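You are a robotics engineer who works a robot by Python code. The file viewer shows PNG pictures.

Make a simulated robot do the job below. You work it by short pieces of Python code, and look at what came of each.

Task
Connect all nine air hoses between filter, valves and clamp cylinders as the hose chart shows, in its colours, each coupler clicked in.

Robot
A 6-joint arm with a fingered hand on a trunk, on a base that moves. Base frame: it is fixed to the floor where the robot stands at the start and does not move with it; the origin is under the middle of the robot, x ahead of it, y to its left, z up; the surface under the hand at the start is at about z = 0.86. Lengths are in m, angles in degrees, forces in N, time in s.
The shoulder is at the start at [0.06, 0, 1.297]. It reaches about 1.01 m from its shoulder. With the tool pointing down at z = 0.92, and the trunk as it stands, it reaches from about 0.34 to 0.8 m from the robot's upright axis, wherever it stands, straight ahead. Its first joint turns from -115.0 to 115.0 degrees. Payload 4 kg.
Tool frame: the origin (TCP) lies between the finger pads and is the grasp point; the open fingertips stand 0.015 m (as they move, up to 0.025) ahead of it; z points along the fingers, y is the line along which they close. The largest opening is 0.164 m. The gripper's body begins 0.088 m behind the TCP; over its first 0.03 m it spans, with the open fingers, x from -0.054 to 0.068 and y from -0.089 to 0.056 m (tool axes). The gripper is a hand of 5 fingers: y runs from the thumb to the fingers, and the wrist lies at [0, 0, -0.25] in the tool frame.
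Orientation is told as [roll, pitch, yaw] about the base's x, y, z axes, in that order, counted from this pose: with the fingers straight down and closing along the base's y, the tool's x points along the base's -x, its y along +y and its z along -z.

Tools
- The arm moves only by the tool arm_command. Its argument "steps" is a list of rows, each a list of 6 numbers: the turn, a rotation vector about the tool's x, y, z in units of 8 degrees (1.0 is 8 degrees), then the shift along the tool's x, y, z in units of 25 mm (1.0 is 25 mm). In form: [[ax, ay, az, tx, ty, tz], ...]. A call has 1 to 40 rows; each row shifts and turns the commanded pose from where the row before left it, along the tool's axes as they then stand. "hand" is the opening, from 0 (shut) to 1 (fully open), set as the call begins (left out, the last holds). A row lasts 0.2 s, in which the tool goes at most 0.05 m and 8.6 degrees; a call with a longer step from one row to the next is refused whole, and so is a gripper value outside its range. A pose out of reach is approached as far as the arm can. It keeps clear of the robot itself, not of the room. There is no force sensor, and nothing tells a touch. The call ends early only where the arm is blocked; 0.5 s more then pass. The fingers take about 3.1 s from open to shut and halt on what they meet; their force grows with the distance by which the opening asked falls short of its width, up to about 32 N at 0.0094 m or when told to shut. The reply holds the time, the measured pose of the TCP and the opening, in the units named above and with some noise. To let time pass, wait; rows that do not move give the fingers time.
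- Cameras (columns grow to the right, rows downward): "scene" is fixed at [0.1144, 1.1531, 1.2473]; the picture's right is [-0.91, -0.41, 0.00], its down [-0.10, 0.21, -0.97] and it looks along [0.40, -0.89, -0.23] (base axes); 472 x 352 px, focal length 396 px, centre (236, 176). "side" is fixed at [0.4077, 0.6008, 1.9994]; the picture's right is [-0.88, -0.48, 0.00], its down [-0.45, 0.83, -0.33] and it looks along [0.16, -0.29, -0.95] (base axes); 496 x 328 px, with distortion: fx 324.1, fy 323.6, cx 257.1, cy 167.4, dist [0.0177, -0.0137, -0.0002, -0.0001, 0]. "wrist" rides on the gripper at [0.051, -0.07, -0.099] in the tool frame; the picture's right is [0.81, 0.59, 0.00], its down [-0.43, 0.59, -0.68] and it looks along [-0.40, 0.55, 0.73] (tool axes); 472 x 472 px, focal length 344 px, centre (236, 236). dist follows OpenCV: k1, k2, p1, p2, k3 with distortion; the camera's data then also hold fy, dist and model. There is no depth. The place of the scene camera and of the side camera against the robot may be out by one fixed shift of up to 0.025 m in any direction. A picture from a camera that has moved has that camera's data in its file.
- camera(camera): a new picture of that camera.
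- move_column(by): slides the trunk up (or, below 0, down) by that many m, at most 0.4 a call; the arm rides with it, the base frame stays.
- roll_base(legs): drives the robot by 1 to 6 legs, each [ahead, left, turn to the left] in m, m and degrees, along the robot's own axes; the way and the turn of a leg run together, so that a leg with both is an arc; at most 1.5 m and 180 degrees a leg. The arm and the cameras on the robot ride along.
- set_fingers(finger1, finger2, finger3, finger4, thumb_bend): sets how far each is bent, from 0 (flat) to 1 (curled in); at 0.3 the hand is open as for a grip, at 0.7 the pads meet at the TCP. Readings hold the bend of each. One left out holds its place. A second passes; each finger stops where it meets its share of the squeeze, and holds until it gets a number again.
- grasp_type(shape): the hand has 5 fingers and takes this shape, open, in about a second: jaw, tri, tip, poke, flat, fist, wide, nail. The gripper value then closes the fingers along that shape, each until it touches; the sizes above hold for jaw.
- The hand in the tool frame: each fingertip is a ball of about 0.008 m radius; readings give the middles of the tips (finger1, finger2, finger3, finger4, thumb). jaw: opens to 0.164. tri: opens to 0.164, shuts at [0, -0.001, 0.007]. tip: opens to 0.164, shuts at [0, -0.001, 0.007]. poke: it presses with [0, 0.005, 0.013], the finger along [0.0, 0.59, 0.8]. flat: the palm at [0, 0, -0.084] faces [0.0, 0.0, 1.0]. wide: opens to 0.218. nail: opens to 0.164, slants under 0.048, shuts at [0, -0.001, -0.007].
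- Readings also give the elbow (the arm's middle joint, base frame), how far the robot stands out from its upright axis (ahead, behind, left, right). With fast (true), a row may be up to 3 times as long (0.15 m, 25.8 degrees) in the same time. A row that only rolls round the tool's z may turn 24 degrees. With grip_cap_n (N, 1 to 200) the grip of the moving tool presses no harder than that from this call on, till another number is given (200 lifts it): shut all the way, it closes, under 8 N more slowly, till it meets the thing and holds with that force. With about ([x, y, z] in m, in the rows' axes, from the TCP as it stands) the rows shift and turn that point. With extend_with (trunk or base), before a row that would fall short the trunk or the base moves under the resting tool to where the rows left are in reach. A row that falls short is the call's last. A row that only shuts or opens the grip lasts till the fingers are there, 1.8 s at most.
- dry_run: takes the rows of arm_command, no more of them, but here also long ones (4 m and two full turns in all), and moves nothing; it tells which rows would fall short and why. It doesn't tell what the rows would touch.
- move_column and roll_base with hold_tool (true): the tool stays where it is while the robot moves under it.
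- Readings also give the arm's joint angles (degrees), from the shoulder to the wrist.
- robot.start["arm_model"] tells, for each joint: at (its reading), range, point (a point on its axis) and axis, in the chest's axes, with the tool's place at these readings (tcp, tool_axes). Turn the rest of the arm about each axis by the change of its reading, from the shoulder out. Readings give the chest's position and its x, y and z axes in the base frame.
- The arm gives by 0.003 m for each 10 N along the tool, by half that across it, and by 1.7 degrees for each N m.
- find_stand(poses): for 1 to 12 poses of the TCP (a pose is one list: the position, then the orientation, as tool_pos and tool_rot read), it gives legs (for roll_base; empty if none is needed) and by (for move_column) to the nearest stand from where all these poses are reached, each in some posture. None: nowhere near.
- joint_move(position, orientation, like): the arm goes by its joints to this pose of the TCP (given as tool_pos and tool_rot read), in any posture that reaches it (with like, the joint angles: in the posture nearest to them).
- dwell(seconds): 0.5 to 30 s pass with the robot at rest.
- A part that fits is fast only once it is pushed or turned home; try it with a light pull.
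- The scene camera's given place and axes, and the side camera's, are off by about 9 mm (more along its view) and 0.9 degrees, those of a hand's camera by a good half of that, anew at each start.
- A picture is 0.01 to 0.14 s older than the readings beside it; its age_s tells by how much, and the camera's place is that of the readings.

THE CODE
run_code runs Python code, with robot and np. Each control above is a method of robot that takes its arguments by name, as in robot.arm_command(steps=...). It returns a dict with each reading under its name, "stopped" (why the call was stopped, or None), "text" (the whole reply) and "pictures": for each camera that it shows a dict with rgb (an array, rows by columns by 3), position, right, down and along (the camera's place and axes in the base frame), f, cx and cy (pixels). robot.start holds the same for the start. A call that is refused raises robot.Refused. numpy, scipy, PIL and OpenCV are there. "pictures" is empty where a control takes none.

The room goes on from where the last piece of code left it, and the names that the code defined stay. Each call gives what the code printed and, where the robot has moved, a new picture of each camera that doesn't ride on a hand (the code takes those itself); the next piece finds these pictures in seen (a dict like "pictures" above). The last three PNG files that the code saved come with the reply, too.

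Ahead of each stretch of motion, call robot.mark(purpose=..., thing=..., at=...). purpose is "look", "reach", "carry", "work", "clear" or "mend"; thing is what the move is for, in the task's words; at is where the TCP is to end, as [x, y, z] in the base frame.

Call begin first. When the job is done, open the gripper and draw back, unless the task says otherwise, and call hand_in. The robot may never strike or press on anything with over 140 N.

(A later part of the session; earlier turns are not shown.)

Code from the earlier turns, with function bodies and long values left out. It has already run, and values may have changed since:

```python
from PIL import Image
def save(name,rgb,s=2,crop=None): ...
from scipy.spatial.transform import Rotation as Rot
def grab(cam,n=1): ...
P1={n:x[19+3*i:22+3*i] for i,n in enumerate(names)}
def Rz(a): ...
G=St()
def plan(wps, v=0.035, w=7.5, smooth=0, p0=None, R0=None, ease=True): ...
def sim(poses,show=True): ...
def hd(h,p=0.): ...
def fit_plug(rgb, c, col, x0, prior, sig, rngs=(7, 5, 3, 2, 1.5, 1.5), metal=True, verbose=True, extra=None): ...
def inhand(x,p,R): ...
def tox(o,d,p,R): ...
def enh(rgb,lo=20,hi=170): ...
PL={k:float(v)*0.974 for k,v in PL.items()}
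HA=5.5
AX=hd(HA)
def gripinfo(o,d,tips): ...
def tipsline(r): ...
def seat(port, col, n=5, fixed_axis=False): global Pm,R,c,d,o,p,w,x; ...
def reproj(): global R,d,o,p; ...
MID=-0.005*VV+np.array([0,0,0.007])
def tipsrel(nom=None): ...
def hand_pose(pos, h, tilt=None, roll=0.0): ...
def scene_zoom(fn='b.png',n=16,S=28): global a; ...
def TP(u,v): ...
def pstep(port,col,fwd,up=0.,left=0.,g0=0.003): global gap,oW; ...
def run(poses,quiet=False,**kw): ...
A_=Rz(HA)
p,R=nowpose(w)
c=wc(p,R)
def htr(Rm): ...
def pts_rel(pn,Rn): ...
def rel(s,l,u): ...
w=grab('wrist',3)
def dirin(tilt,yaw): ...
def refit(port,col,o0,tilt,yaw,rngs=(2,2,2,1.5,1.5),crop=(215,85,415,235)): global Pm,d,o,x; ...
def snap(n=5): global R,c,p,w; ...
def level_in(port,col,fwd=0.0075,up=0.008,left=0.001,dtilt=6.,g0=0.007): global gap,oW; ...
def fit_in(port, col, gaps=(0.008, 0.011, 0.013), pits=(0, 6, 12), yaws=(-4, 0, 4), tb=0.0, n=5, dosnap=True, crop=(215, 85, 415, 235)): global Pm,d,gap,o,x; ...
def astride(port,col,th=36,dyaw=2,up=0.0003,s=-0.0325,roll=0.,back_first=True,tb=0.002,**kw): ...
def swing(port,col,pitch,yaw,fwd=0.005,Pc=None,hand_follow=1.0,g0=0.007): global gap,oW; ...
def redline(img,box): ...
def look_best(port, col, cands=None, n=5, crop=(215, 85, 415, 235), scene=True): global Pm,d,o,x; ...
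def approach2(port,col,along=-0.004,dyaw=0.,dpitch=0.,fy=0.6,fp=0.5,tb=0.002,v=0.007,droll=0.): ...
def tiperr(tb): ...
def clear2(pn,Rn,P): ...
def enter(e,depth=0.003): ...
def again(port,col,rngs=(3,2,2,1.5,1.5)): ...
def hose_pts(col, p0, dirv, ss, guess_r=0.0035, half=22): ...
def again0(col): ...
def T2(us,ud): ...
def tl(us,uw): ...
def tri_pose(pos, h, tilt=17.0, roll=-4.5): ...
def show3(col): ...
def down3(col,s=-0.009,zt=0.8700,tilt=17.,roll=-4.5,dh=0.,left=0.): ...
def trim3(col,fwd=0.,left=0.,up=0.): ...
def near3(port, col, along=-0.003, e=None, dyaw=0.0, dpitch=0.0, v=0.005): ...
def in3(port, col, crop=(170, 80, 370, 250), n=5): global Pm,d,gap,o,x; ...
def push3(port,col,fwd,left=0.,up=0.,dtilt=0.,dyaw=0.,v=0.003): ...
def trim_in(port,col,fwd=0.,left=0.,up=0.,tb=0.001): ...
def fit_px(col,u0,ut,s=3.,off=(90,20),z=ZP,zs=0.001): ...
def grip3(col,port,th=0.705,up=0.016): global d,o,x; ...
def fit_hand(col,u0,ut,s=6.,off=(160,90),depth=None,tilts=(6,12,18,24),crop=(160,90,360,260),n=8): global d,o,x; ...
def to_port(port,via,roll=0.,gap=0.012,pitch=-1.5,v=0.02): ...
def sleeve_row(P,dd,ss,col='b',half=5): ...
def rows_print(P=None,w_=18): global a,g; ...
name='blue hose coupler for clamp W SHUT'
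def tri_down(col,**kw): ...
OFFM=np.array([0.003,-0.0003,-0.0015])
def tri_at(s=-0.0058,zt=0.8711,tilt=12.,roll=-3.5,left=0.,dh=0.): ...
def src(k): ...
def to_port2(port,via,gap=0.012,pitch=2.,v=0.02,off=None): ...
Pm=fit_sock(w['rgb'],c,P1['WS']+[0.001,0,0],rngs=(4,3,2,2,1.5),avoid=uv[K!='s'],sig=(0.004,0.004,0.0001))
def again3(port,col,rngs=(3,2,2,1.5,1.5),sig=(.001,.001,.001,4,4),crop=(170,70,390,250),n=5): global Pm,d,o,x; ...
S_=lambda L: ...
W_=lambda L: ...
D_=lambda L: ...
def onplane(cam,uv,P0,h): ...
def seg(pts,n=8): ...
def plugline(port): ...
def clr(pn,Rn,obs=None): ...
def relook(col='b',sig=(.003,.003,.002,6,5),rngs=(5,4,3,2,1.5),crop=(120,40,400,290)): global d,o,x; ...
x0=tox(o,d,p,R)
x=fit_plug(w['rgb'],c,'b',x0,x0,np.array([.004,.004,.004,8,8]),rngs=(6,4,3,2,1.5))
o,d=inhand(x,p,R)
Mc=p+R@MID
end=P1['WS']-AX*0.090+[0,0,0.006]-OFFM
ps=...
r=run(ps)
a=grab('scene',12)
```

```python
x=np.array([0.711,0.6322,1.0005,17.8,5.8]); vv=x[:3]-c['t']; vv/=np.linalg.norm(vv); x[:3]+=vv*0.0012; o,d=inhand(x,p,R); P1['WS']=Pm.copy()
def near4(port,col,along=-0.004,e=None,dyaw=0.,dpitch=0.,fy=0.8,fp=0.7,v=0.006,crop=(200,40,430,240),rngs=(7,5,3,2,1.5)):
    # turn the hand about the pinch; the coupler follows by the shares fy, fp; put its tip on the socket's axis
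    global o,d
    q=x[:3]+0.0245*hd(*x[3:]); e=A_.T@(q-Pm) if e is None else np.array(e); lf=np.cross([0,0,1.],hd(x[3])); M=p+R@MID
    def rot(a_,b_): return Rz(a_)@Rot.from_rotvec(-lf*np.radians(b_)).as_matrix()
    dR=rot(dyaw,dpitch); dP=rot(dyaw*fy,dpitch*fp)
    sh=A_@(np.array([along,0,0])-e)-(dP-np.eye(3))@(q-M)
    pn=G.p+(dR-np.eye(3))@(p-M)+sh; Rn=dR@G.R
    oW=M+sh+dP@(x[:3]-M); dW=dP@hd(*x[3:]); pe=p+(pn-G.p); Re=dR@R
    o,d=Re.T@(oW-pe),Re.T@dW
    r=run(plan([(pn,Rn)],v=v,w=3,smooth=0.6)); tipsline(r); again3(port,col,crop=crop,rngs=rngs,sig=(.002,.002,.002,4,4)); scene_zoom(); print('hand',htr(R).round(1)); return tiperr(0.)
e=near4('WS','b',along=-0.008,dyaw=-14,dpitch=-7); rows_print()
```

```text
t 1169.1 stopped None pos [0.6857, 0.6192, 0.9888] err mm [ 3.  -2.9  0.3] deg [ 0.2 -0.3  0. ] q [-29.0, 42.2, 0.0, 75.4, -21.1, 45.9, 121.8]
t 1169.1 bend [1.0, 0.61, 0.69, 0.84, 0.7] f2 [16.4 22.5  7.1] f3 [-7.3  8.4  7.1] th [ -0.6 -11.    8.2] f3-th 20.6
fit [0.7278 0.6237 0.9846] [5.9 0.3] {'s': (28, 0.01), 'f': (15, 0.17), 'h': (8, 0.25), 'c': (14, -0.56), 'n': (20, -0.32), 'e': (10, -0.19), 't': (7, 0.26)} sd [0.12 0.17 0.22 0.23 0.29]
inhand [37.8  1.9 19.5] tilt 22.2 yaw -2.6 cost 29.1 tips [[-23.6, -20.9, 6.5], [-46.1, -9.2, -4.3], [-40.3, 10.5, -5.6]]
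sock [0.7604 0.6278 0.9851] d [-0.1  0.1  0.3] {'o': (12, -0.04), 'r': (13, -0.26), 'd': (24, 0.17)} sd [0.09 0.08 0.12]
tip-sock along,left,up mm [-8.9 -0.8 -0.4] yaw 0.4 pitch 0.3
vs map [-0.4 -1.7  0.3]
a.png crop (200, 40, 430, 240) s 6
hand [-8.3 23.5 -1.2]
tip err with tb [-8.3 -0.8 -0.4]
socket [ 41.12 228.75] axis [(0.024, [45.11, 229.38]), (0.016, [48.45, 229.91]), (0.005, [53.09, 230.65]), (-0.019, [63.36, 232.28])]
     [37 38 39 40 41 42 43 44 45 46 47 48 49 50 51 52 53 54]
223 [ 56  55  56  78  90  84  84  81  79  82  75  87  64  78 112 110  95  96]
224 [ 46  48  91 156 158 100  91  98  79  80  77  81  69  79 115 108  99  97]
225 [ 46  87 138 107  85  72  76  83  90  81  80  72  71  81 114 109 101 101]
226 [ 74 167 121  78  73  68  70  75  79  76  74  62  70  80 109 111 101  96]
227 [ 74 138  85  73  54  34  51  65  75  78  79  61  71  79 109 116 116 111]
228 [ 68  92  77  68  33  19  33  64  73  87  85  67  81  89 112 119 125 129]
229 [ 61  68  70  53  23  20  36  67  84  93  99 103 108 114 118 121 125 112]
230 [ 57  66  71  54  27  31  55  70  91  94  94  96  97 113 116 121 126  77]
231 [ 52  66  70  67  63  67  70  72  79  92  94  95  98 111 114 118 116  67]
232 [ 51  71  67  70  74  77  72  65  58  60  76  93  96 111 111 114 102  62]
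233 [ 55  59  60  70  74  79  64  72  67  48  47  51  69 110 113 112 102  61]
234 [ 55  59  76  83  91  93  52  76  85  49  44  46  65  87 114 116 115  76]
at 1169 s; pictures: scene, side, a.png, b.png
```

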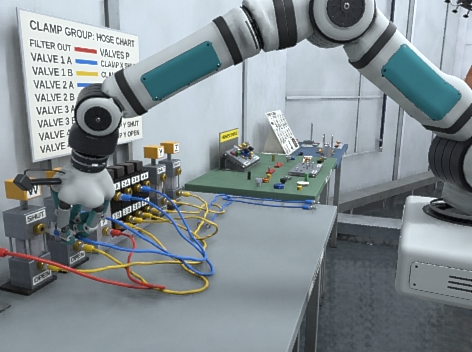

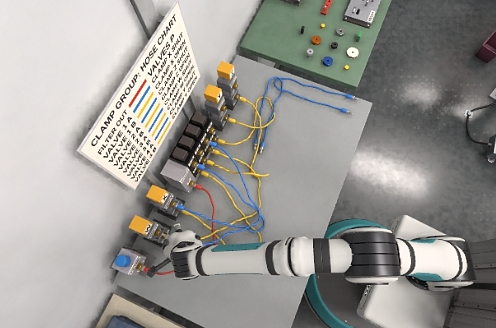

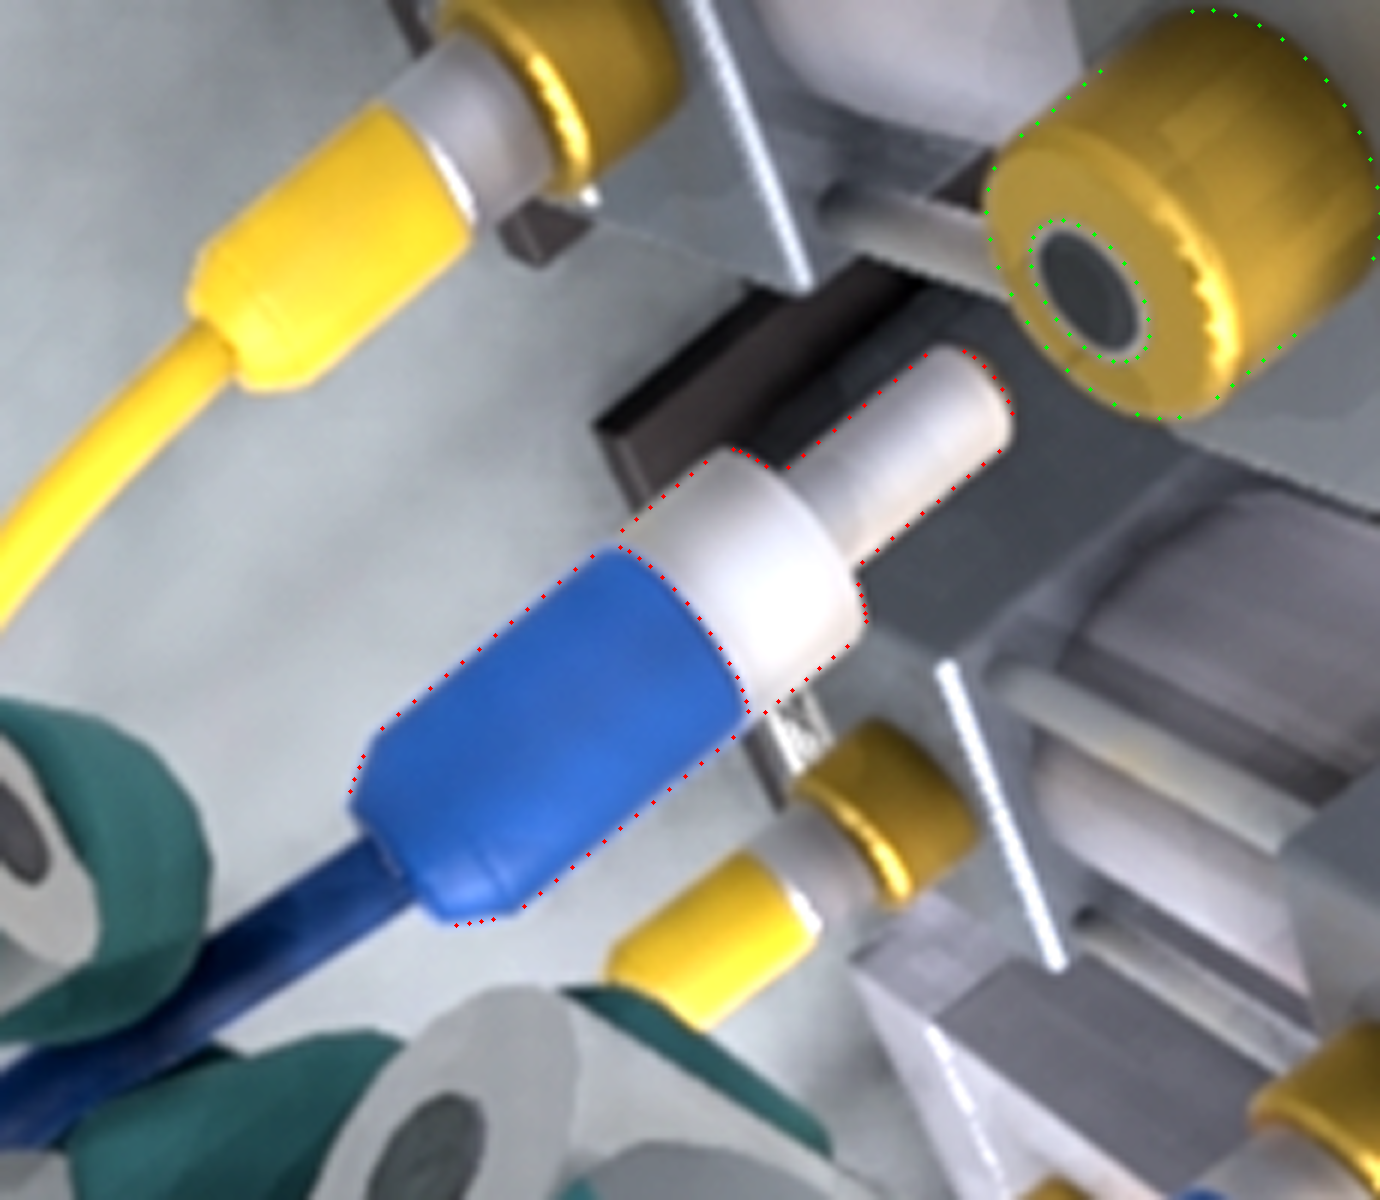

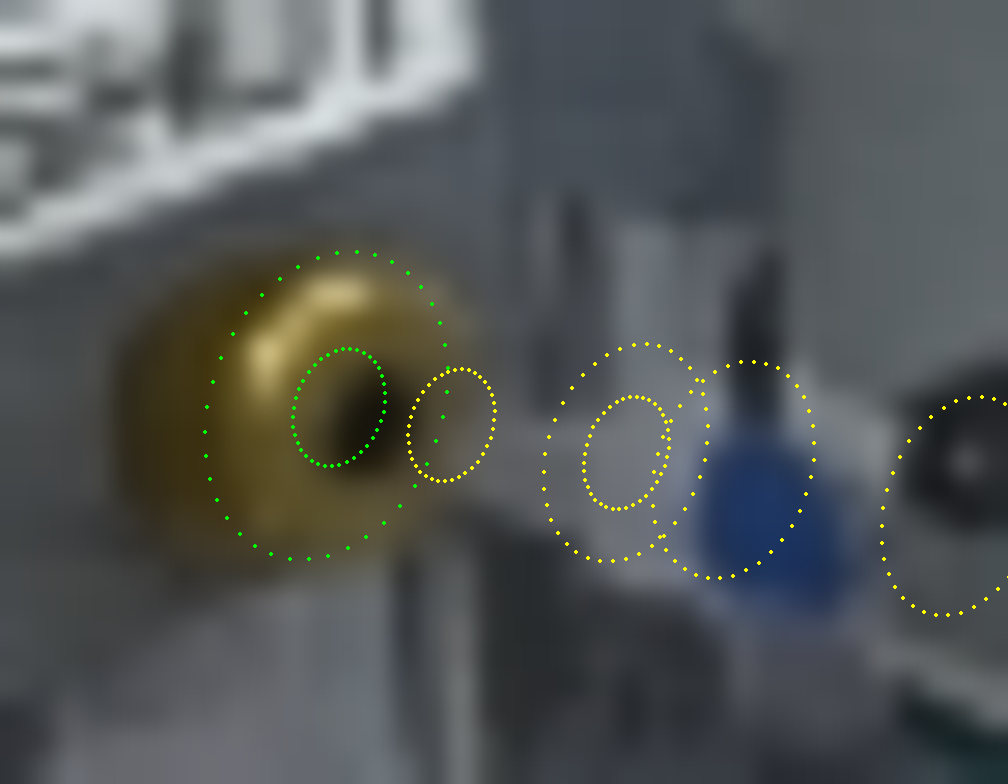

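```python
e=tiperr(0.0019); e=near4('WS','b',along=-0.0028,e=e,v=0.004,rngs=(3,2,2,1.5)); rows_print()
```

```text
tip err with tb [-7.8 -1.9 -1.8]
t 1170.3 stopped None pos [0.6907, 0.6228, 0.9888] err mm [ 3.2 -1.7 -1.5] deg [ 0.2 -0.3  0. ] q [-29.0, 43.1, 0.0, 73.8, -20.8, 46.6, 121.4]
t 1170.3 bend [1.0, 0.61, 0.69, 0.84, 0.7] f2 [16.4 22.5  7.1] f3 [-7.3  8.4  7.1] th [ -0.6 -11.    8.2] f3-th 20.6
fit [0.7327 0.6267 0.9853] [7.3 2.2] {'s': (28, 0.02), 'f': (15, -0.07), 'h': (8, 0.18), 'c': (14, -0.51), 'n': (20, -0.31), 'e': (10, 0.23), 't': (2, 0.62)} sd [0.11 0.16 0.22 0.32 0.4 ]
inhand [37.9  2.  19.5] tilt 20.1 yaw -1.4 cost 42.2 tips [[-24.0, -20.3, 7.2], [-46.6, -8.0, -2.8], [-40.4, 11.5, -4.3]]
sock [0.7599 0.6282 0.9848] d [ 0.3 -0.3 -0.1] {'o': (12, 0.02), 'r': (8, -0.07), 'd': (18, -0.02)} sd [0.09 0.09 0.12]
tip-sock along,left,up mm [-3.4  1.8  1.4] yaw 1.8 pitch 2.2
vs map [-0.8 -1.3 -0.1]
a.png crop (200, 40, 430, 240) s 6
hand [-8.3 23.5 -1.2]
tip err with tb [-2.8  1.8  1.4]
socket [ 41.14 229.03] axis [(0.024, [41.68, 228.84]), (0.016, [45.11, 229.48]), (0.005, [49.86, 230.35]), (-0.019, [60.36, 232.28])]
     [37 38 39 40 41 42 43 44 45 46 47 48 49 50 51 52 53 54]
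224 [ 45  47  91 155 158 104  94  99  77  78  76  81  72  90 133  59  76  93]
225 [ 44  79 141 108  84  70  69  82  91  82  79  74  76  88  78  35  59  93]
226 [ 63 132 105  69  62  61  56  64  74  75  75  70  81  96  57  31  72  96]
227 [ 68 116  76  53  40  30  56  70  72  77  83 101 121 124  88  49 109 137]
228 [ 65  80  66  51  24  72 128 129 116 115 121 117 117 123 117  63  93 136]
229 [ 57  63  65  39  37 113 123 116 110 105 111 113 115 121  86  62  69 113]
230 [ 54  62  66  43  37 103 102  97  92  94 108 113 119 118  72  62  61  70]
231 [ 51  62  66  50  51  73  82  88  87  94 107 109 114  95  64  62  62  60]
232 [ 51  66  64  58  58  57  60  68  72  78 105 107 111  92  60  59  59  55]
233 [ 54  57  56  63  62  64  54  73  71  60 103 107 108  99  67  57  56  53]
234 [ 53  58  74  83  88  92  53  77  87  55  71  98 101 115  94  66  58  61]
235 [ 79  96 102  99 100 101  57  81  92  54  44  51  52  62  64  62  62  87]
at 1170 s; pictures: scene, side, a.png, b.png
```

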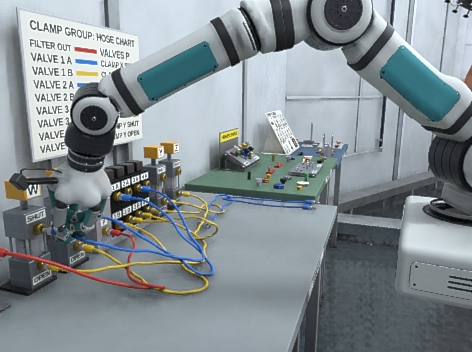

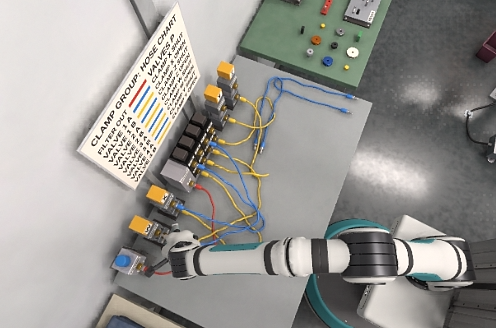

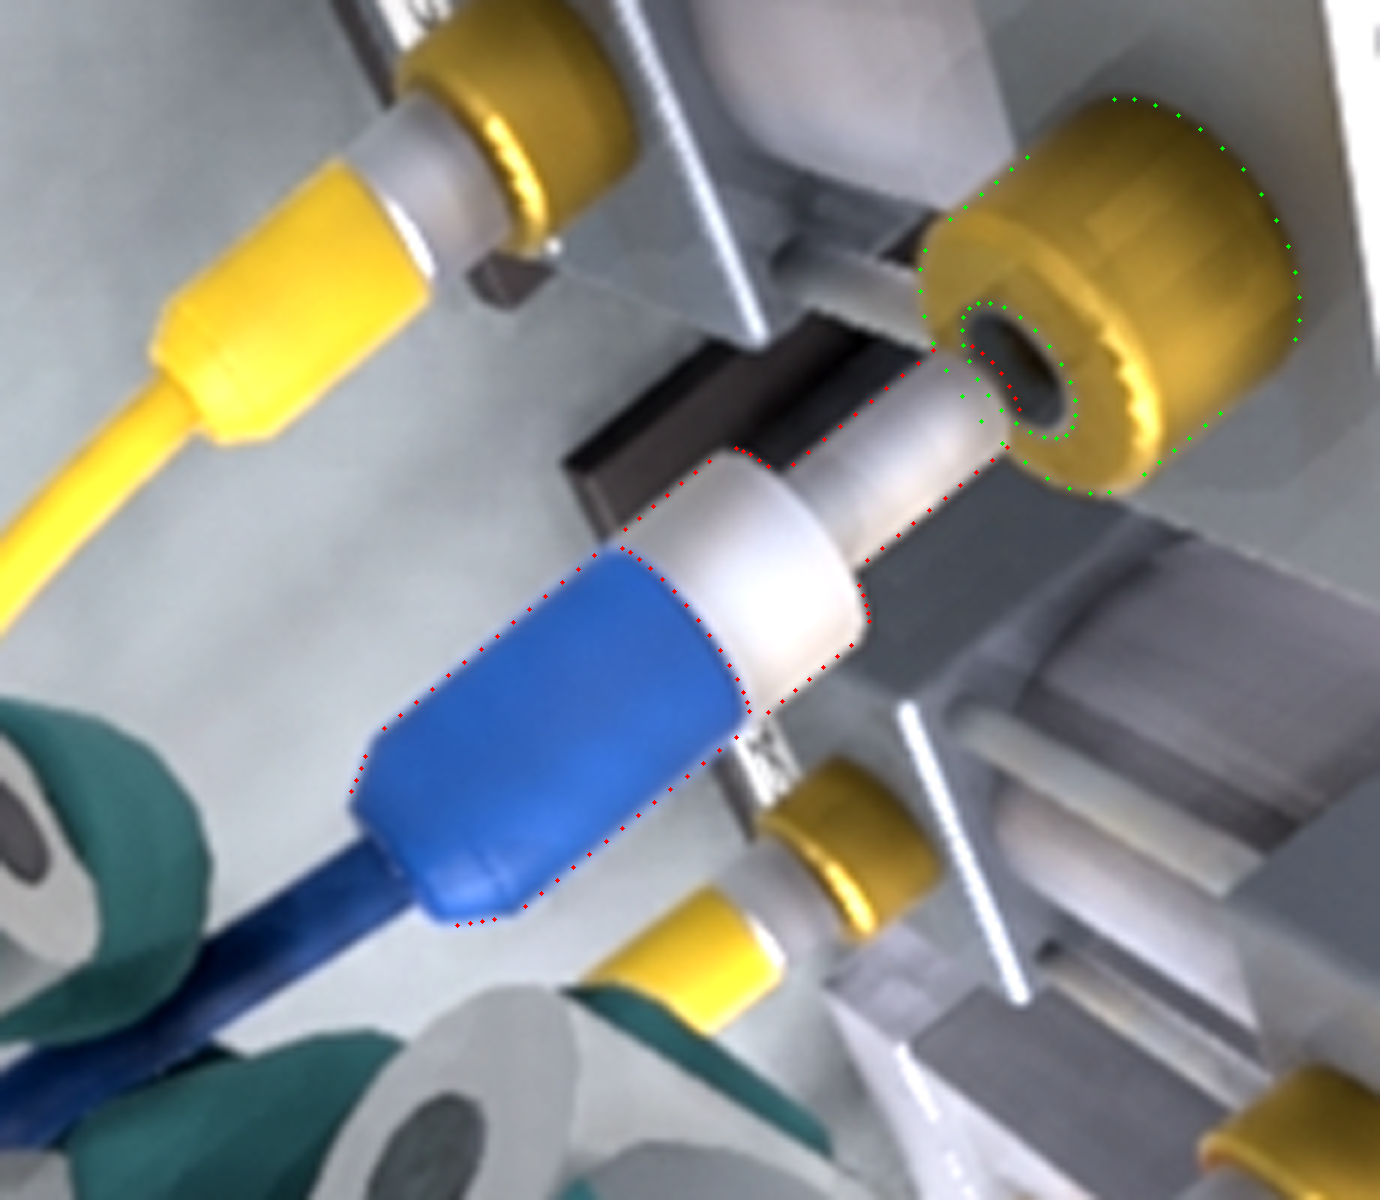

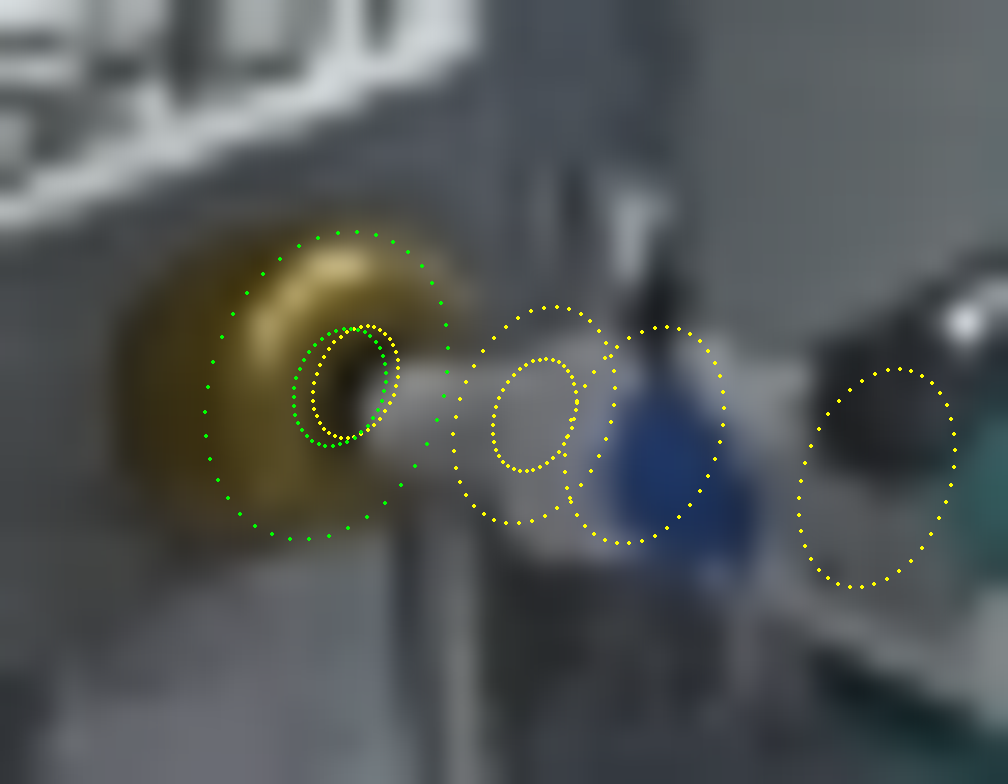

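```python
e=np.array([-0.0024,0.0005,-0.0006]); enter(e,0.005); in3('WS','b',crop=(200,60,410,240)); gripinfo(o,d,G.last['fingertips']); z_=scene_zoom()
```

```text
t 1171.9 stopped None pos [0.6961, 0.6246, 0.9894] err mm [ 1.2 -0.1 -1.5] deg [ 0.2 -0.3  0. ] q [-28.8, 44.2, 0.0, 71.9, -20.4, 47.4, 120.7]
t 1171.9 bend [1.0, 0.61, 0.69, 0.84, 0.7] f2 [16.4 22.5  7.1] f3 [-7.3  8.4  7.1] th [ -0.6 -11.    8.2] f3-th 20.6
IN WS gap 12.3 yaw 3.2 pitch 2.5 axis at mouth [2.9 3.7] inhand [37.7  1.5 18. ] tilt 19.6 yaw 0.0 tips [[-23.7, -20.3, 6.1], [-46.1, -7.5, -3.7], [-39.4, 11.9, -5.3]]
sock in tool [56.2  3.8 28.9] lag [-2.   0.8  1.8] hand [ 8.3 22.1 -8.2] cmd [ 8.3 21.7 -8.4]
a.png crop (200, 60, 410, 240) s 6
f2 s -23.7 left -20.5 up 5.4 (21.2); f3 s -46.1 left -7.4 up -4.0 (8.4); th s -39.4 left 12.0 up -4.9 (13.0);
at 1172 s; pictures: scene, side, a.png, b.png
```

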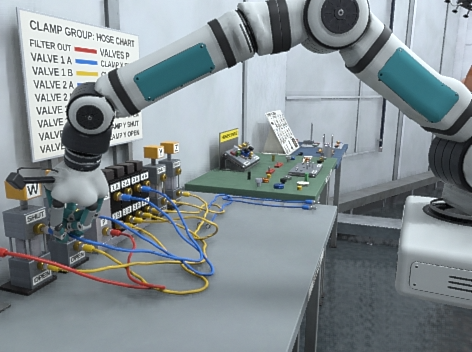

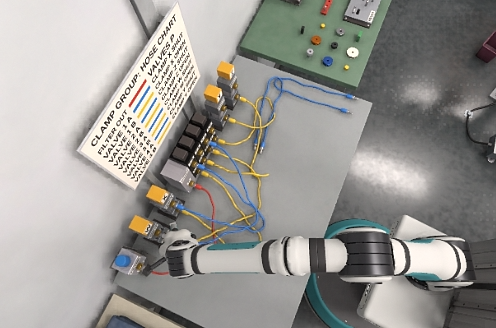

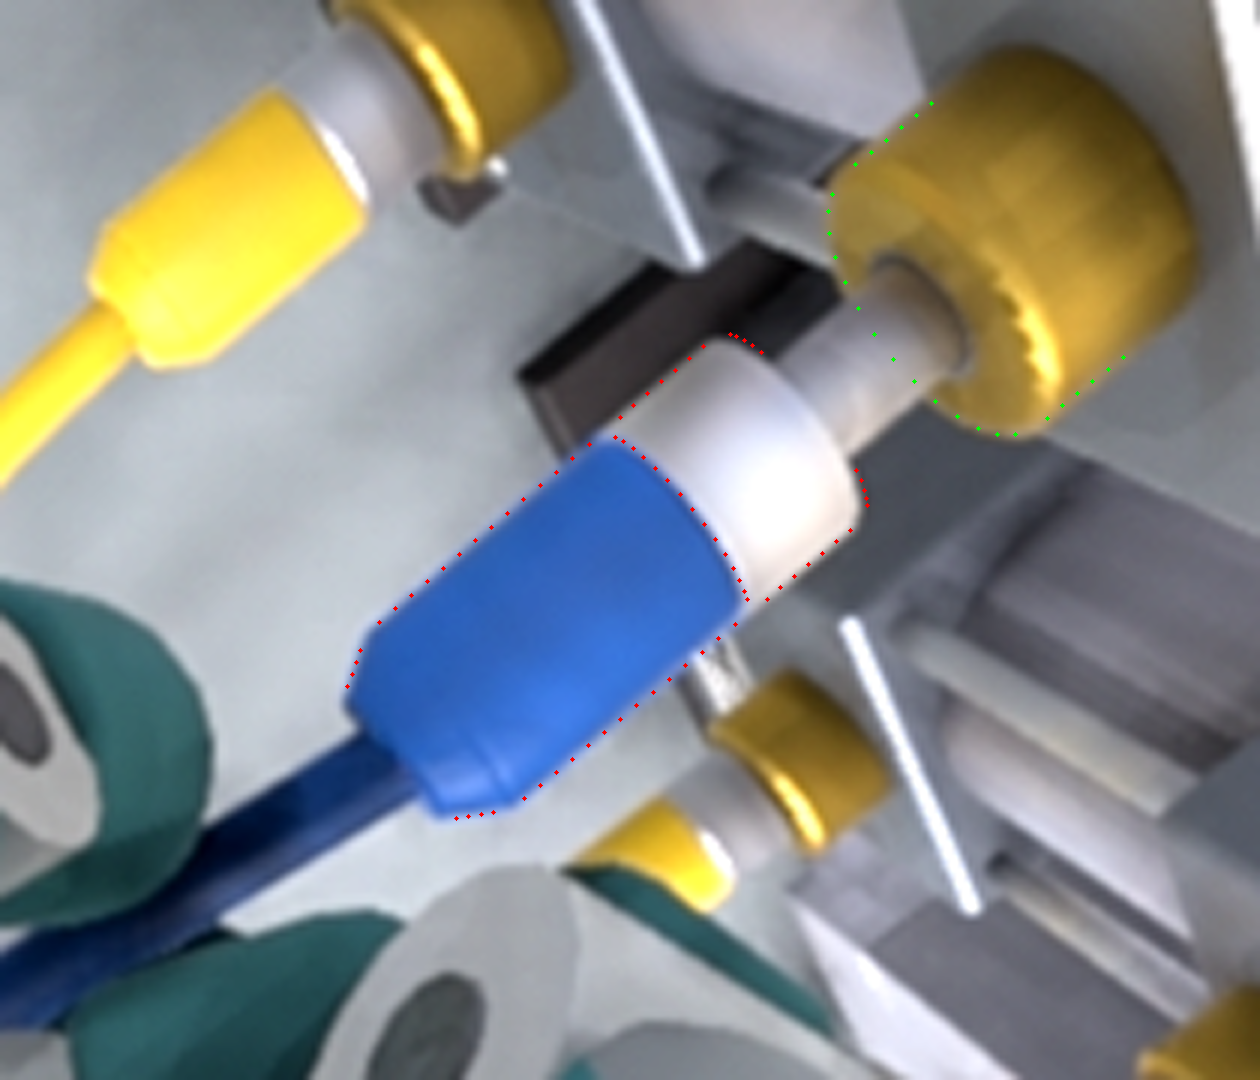

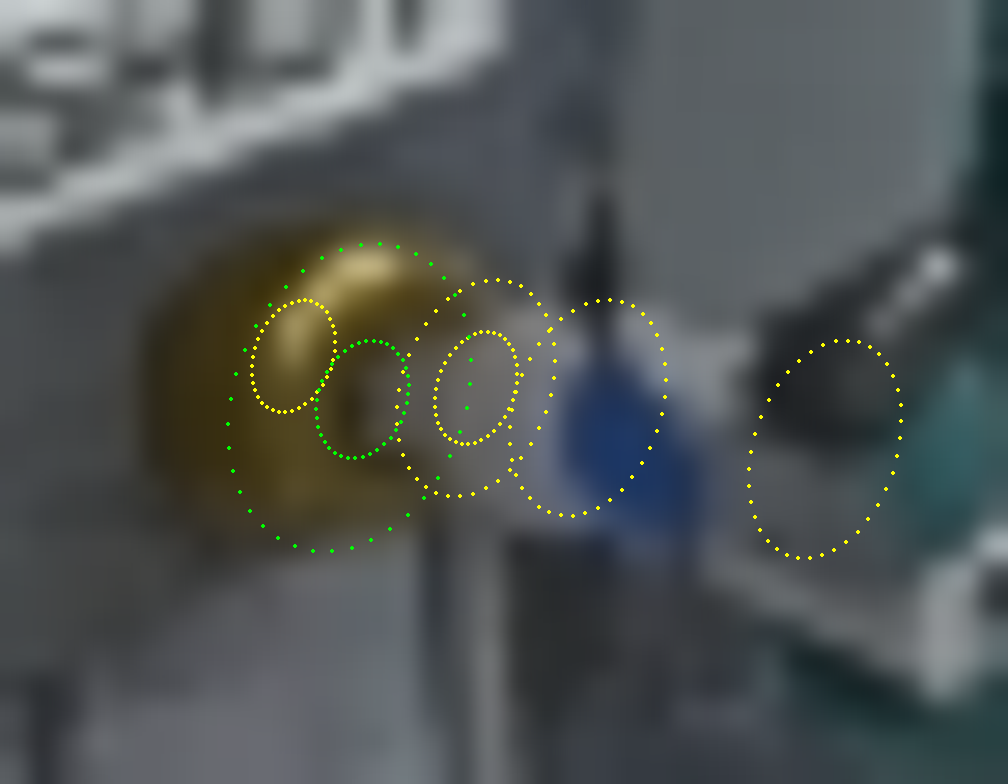

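```python
oW=(Pm-AX*(PL['s_col']+0.011),AX); reproj(); gap,im=seat('WS','b')
pstep('WS','b',0.005,g0=0.007); save('b.png',enh(w['rgb'],5,200),5,(150,60,420,290))
```

```text
SEAT WS collar gap 12.3 mm yaw 0.9 pitch -0.5 sock in tool [56.2  3.7 28.8] plug in tool [37.2  2.1 19. ] n 65
f2 s -23.1 left -20.7 up 5.4 (21.4); f3 s -45.4 left -8.5 up -5.4 (10.1); th s -39.4 left 11.1 up -6.2 (12.7); 
t 1172.7 stopped None pos [0.7022, 0.6237, 0.9896] err mm [ 2.3 -1.5 -1.3] deg [ 0.1 -0.2  0.1] q [-28.5, 44.9, 0.0, 70.5, -20.1, 47.9, 120.1]
t 1172.7 bend [1.0, 0.61, 0.68, 0.84, 0.7] f2 [16.4 22.5  7.1] f3 [-7.   8.6  7.8] th [  0.3 -10.    7.1] f3-th 20.0
SEAT WS collar gap 11.2 mm yaw 1.6 pitch -5.4 sock in tool [52.5  3.5 26.7] plug in tool [35.5  2.1 15.2] n 65
f2 s -20.5 left -20.6 up 1.4 (20.6); f3 s -41.0 left -8.7 up -11.9 (14.8); th s -35.0 left 10.3 up -10.8 (14.9); 
lag -2.2
at 1173 s; pictures: scene, side, a.png, b.png
```

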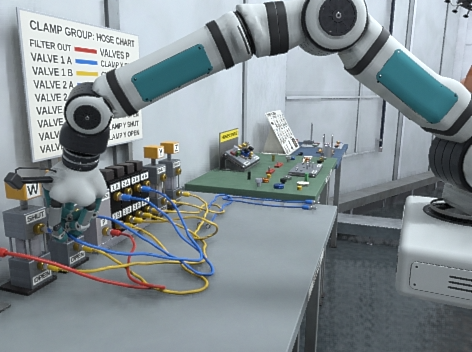

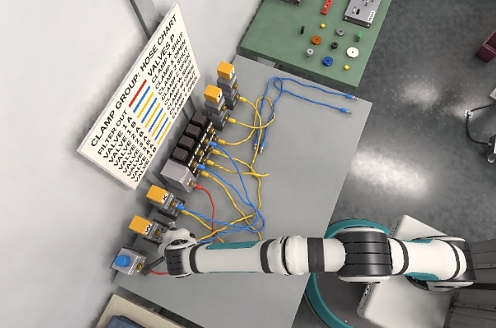

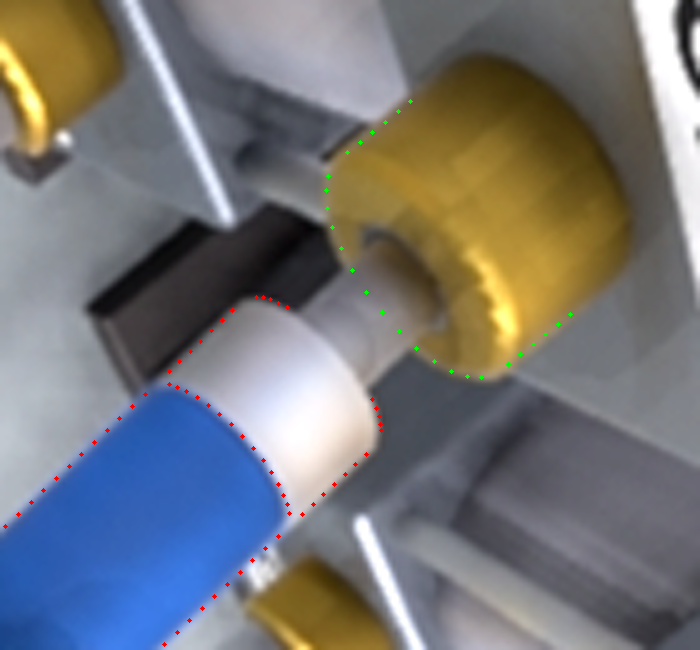

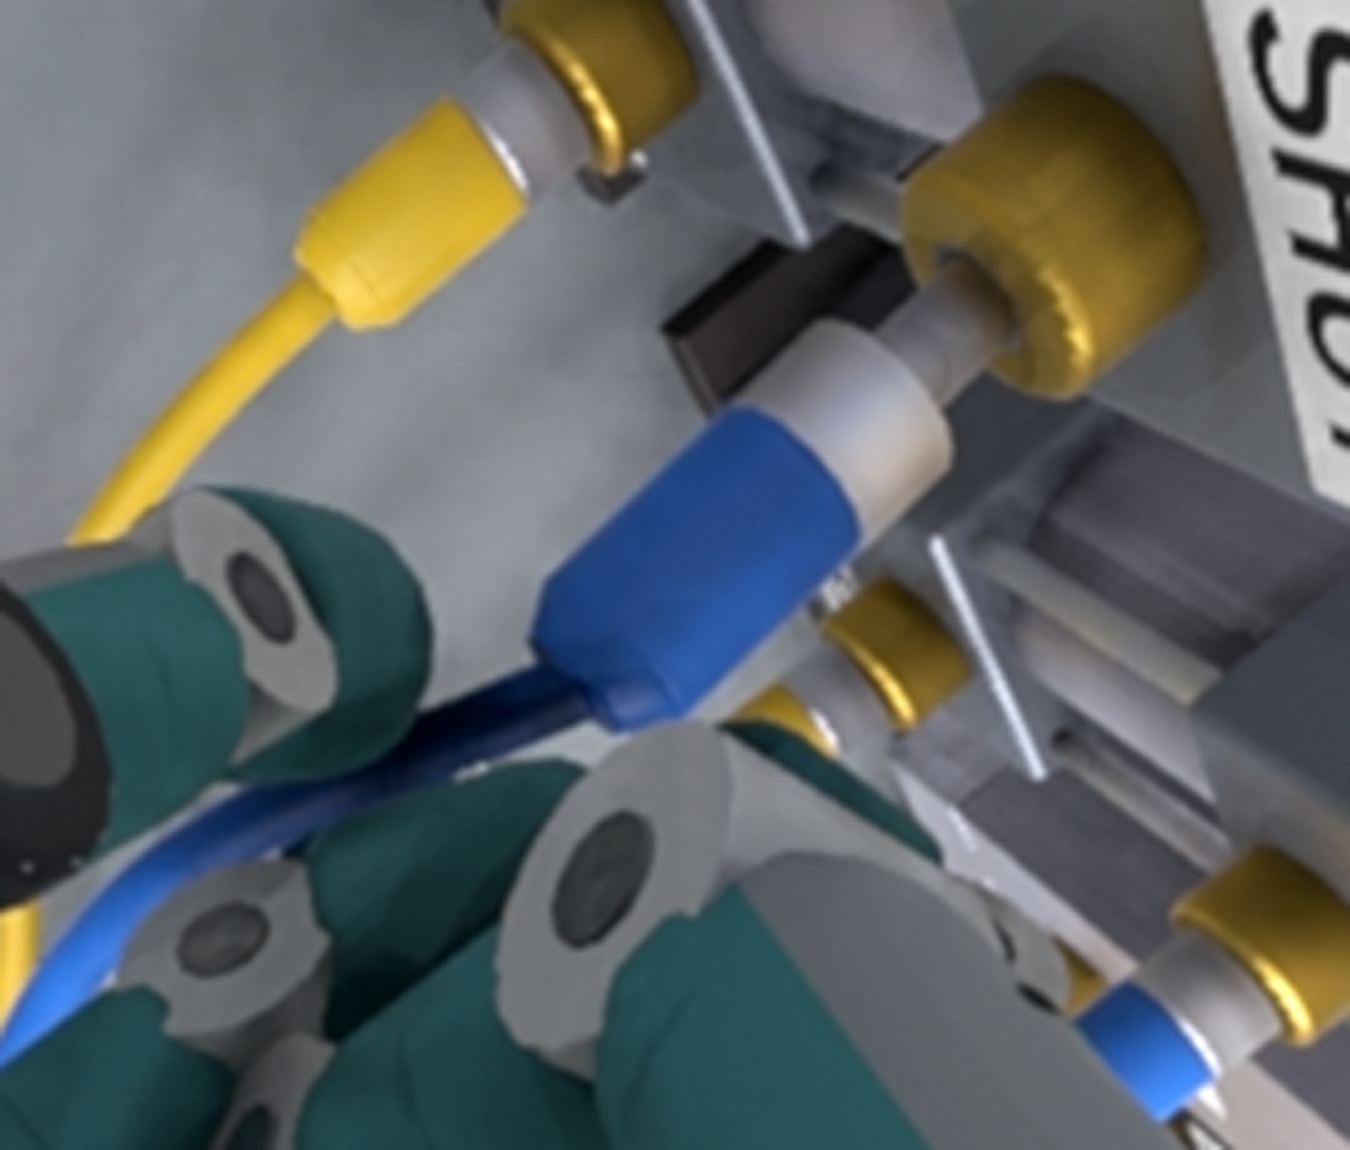

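```python
r=run(plan([(G.p+AX*0.002+[0,0,0.001],G.R)],v=0.001),grip_cap_n=3); tipsline(r)
oW=(Pm-AX*(PL['s_col']+0.011),AX); reproj(); gap,im=seat('WS','b'); save('b.png',enh(w['rgb'],5,200),5,(150,60,420,290))
```

```text
t 1173.4 stopped None pos [0.7015, 0.6235, 0.9913] err mm [-0.4 -1.9 -0.6] deg [ 0.1 -0.2  0.1] q [-28.5, 45.1, 0.0, 70.1, -20.1, 48.1, 119.9]
t 1173.4 bend [1.0, 0.61, 0.67, 0.84, 0.7] f2 [16.4 22.5  7.1] f3 [-7.   8.6  7.8] th [ -0.3 -10.1   7.6] f3-th 19.9
SEAT WS collar gap 11.0 mm yaw 0.4 pitch -6.9 sock in tool [50.9  2.9 26.9] plug in tool [34.2  1.7 15. ] n 63
f2 s -18.8 left -21.3 up 1.5 (21.4); f3 s -39.3 left -10.0 up -12.4 (15.9); th s -34.0 left 9.2 up -11.9 (15.1);
at 1173 s; pictures: scene, side, a.png, b.png
```

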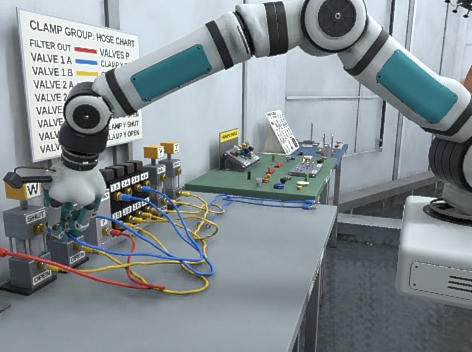

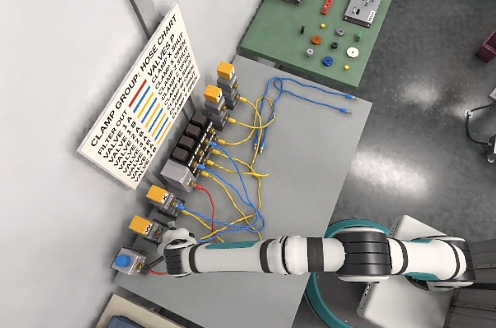

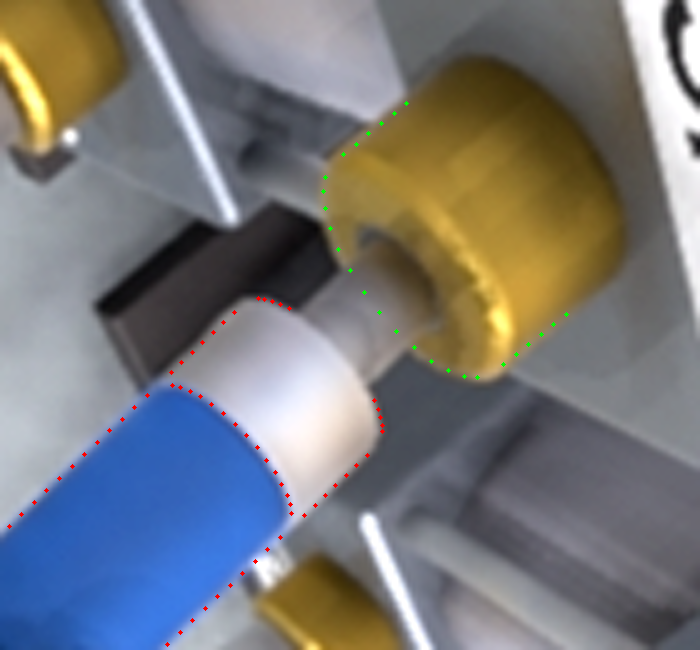

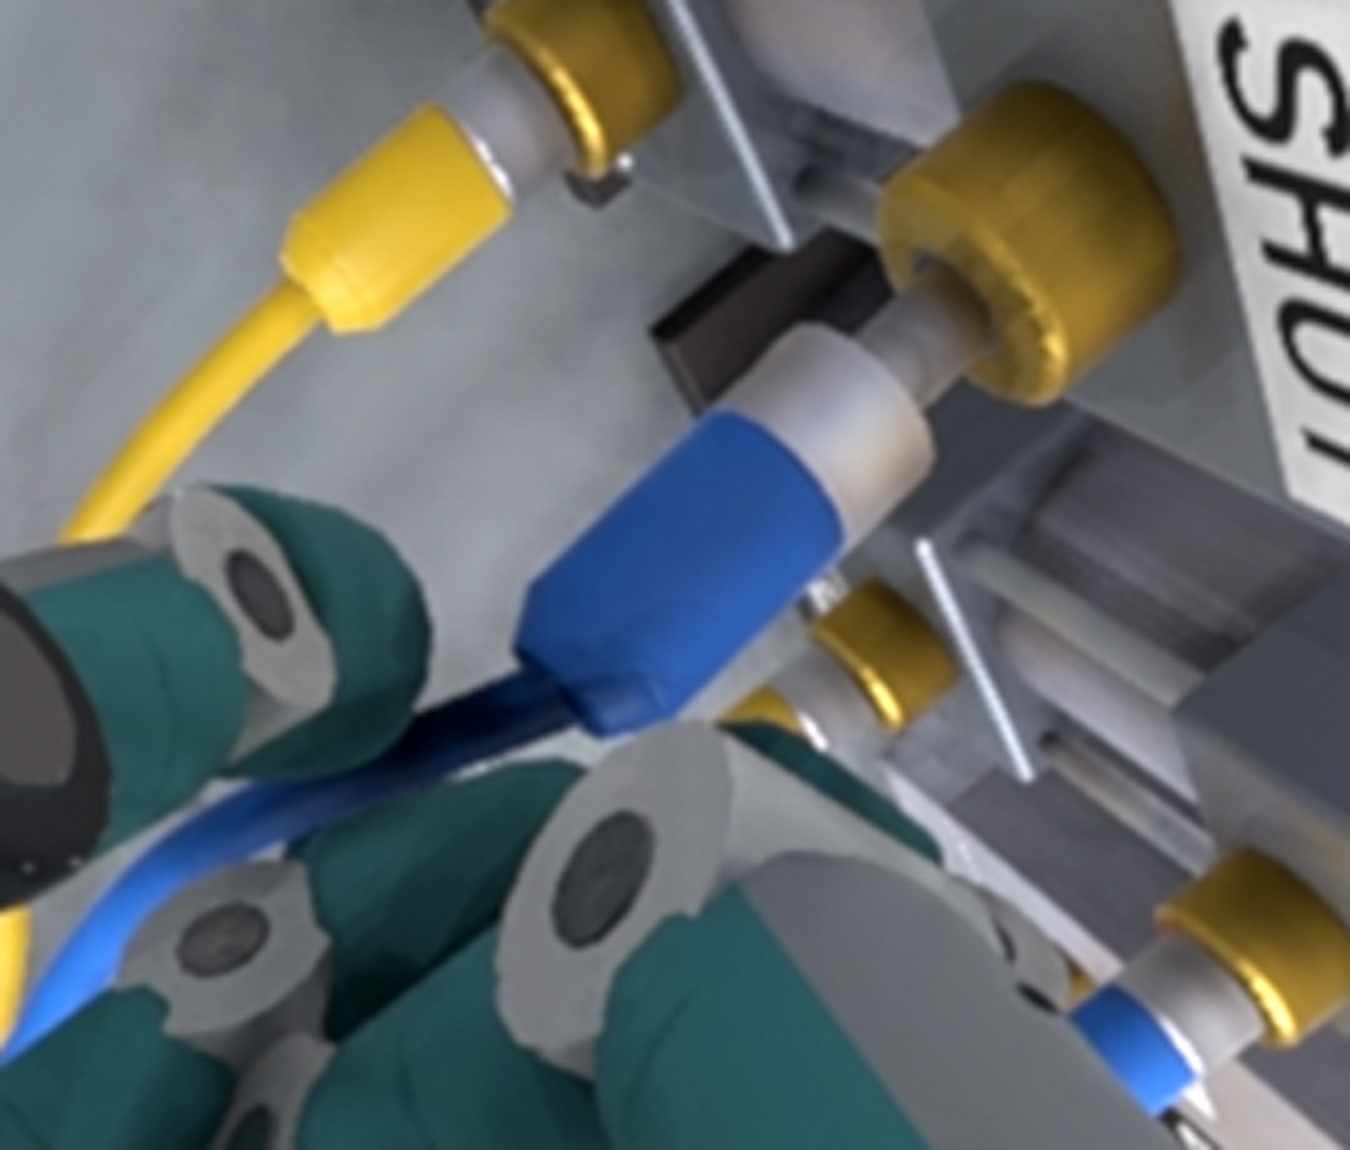

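```python
r=run(plan([(G.p-AX*0.0035-[0,0,0.002],G.R)],v=0.0015),grip_cap_n=200); tipsline(r)
r=robot.set_fingers(finger3=0.668,thumb_bend=0.668); G.last=r; tipsline(r)
fit_in('WS','b',gaps=(0.0112,),pits=(2,6,10),yaws=(-1,3,7),tb=0.001,crop=(170,60,410,250)); print(tipsrel().round(1).tolist()); z_=scene_zoom()
```

```text
t 1174.3 stopped None pos [0.7012, 0.6237, 0.9891] err mm [ 2.8 -1.4 -0.8] deg [ 0.1 -0.4 -0.1] q [-28.6, 44.9, 0.0, 70.7, -20.2, 47.7, 120.3]
t 1174.3 bend [1.0, 0.61, 0.68, 0.84, 0.7] f2 [16.4 22.5  7.1] f3 [-7.   8.6  7.8] th [  0.3 -10.    7.3] f3-th 20.0
t 1175.5 bend [1.0, 0.61, 0.66, 0.84, 0.67] f2 [16.4 22.5  7.1] f3 [-8.7 13.3  5.9] th [  0.5 -15.    6.5] f3-th 29.8
IN WS gap 11.8 yaw 6.3 pitch 12.3 cost 17.8 inhand [31.4  3.9 22.4]
f2 s -17.9 left -17.3 up 13.6 (22.0); f3 s -42.6 left -7.6 up 10.1 (12.6); th s -32.6 left 20.4 up 9.5 (22.5); 
a.png crop (170, 60, 410, 250) s 5
[[-17.9, -15.9, 15.2], [-42.6, -6.5, 10.8], [-32.6, 21.3, 7.4]]
at 1176 s; pictures: scene, side, a.png, b.png
```

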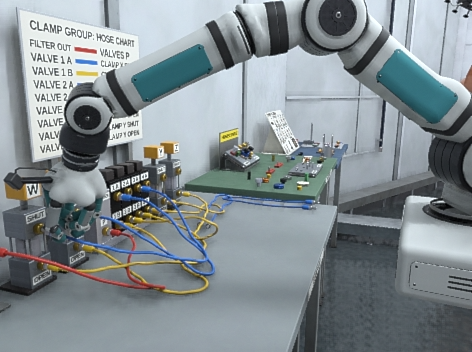

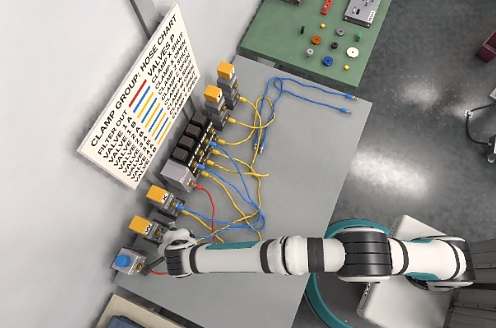

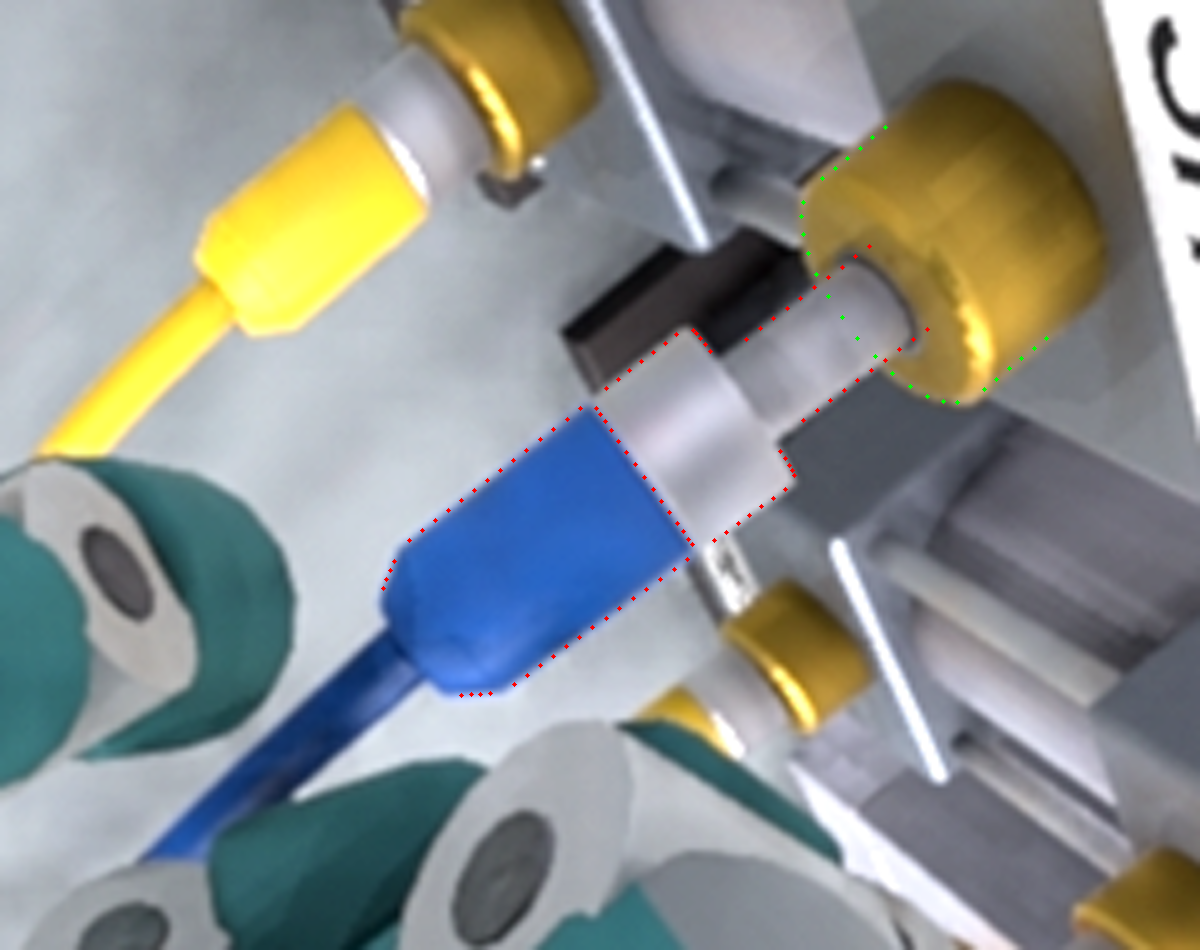

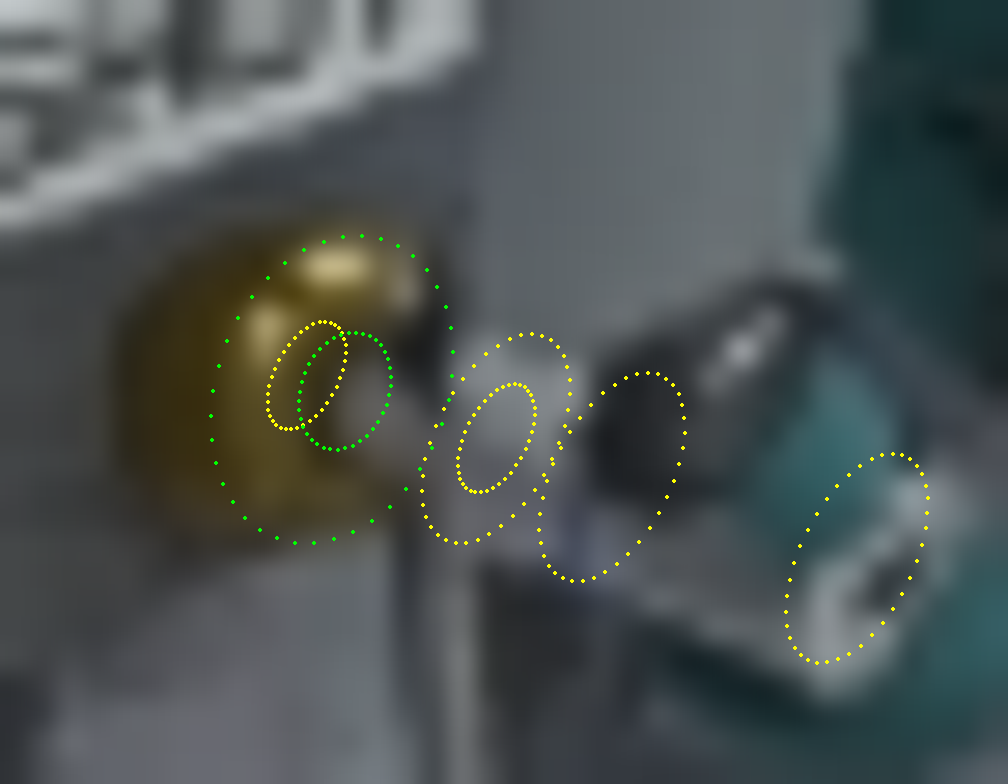

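```python
robot.mark(purpose='reach',thing=name,at=[float(v) for v in x[:3]-0.03*hd(*x[3:])])
astride('WS','b',th=36,dyaw=2,up=0.0025,s=-0.0305,tb=0.001); print(tipsrel().round(1).tolist())
```

```text
move [ 8.2 -6.6 -4.6]
t 1178.0 stopped None pos [0.7094, 0.6183, 0.984] err mm [ 3.8 -0.4 -1.2] deg [-0.  -0.1 -0.3] q [-25.3, 37.9, 0.0, 87.6, -20.0, 20.6, 100.4]
t 1178.0 bend [1.0, 0.61, 0.66, 0.84, 0.67] f2 [16.4 22.5  7.1] f3 [-8.7 13.3  5.9] th [ -0.1 -16.4   7.1] f3-th 30.9
IN WS gap 10.3 yaw 5.1 pitch -2.0 cost 81.0 inhand [26.2  8.6 19. ]
f2 s -10.4 left -16.8 up 6.3 (18.0); f3 s -32.3 left -17.0 up -9.0 (19.2); th s -33.9 left 13.9 up -10.6 (17.4); 
a.png crop (170, 80, 400, 240) s 5
[[-10.4, -16.8, 6.4], [-32.3, -17.0, -9.0], [-33.9, 13.8, -10.6]]
at 1178 s; pictures: scene, side, a.png
```

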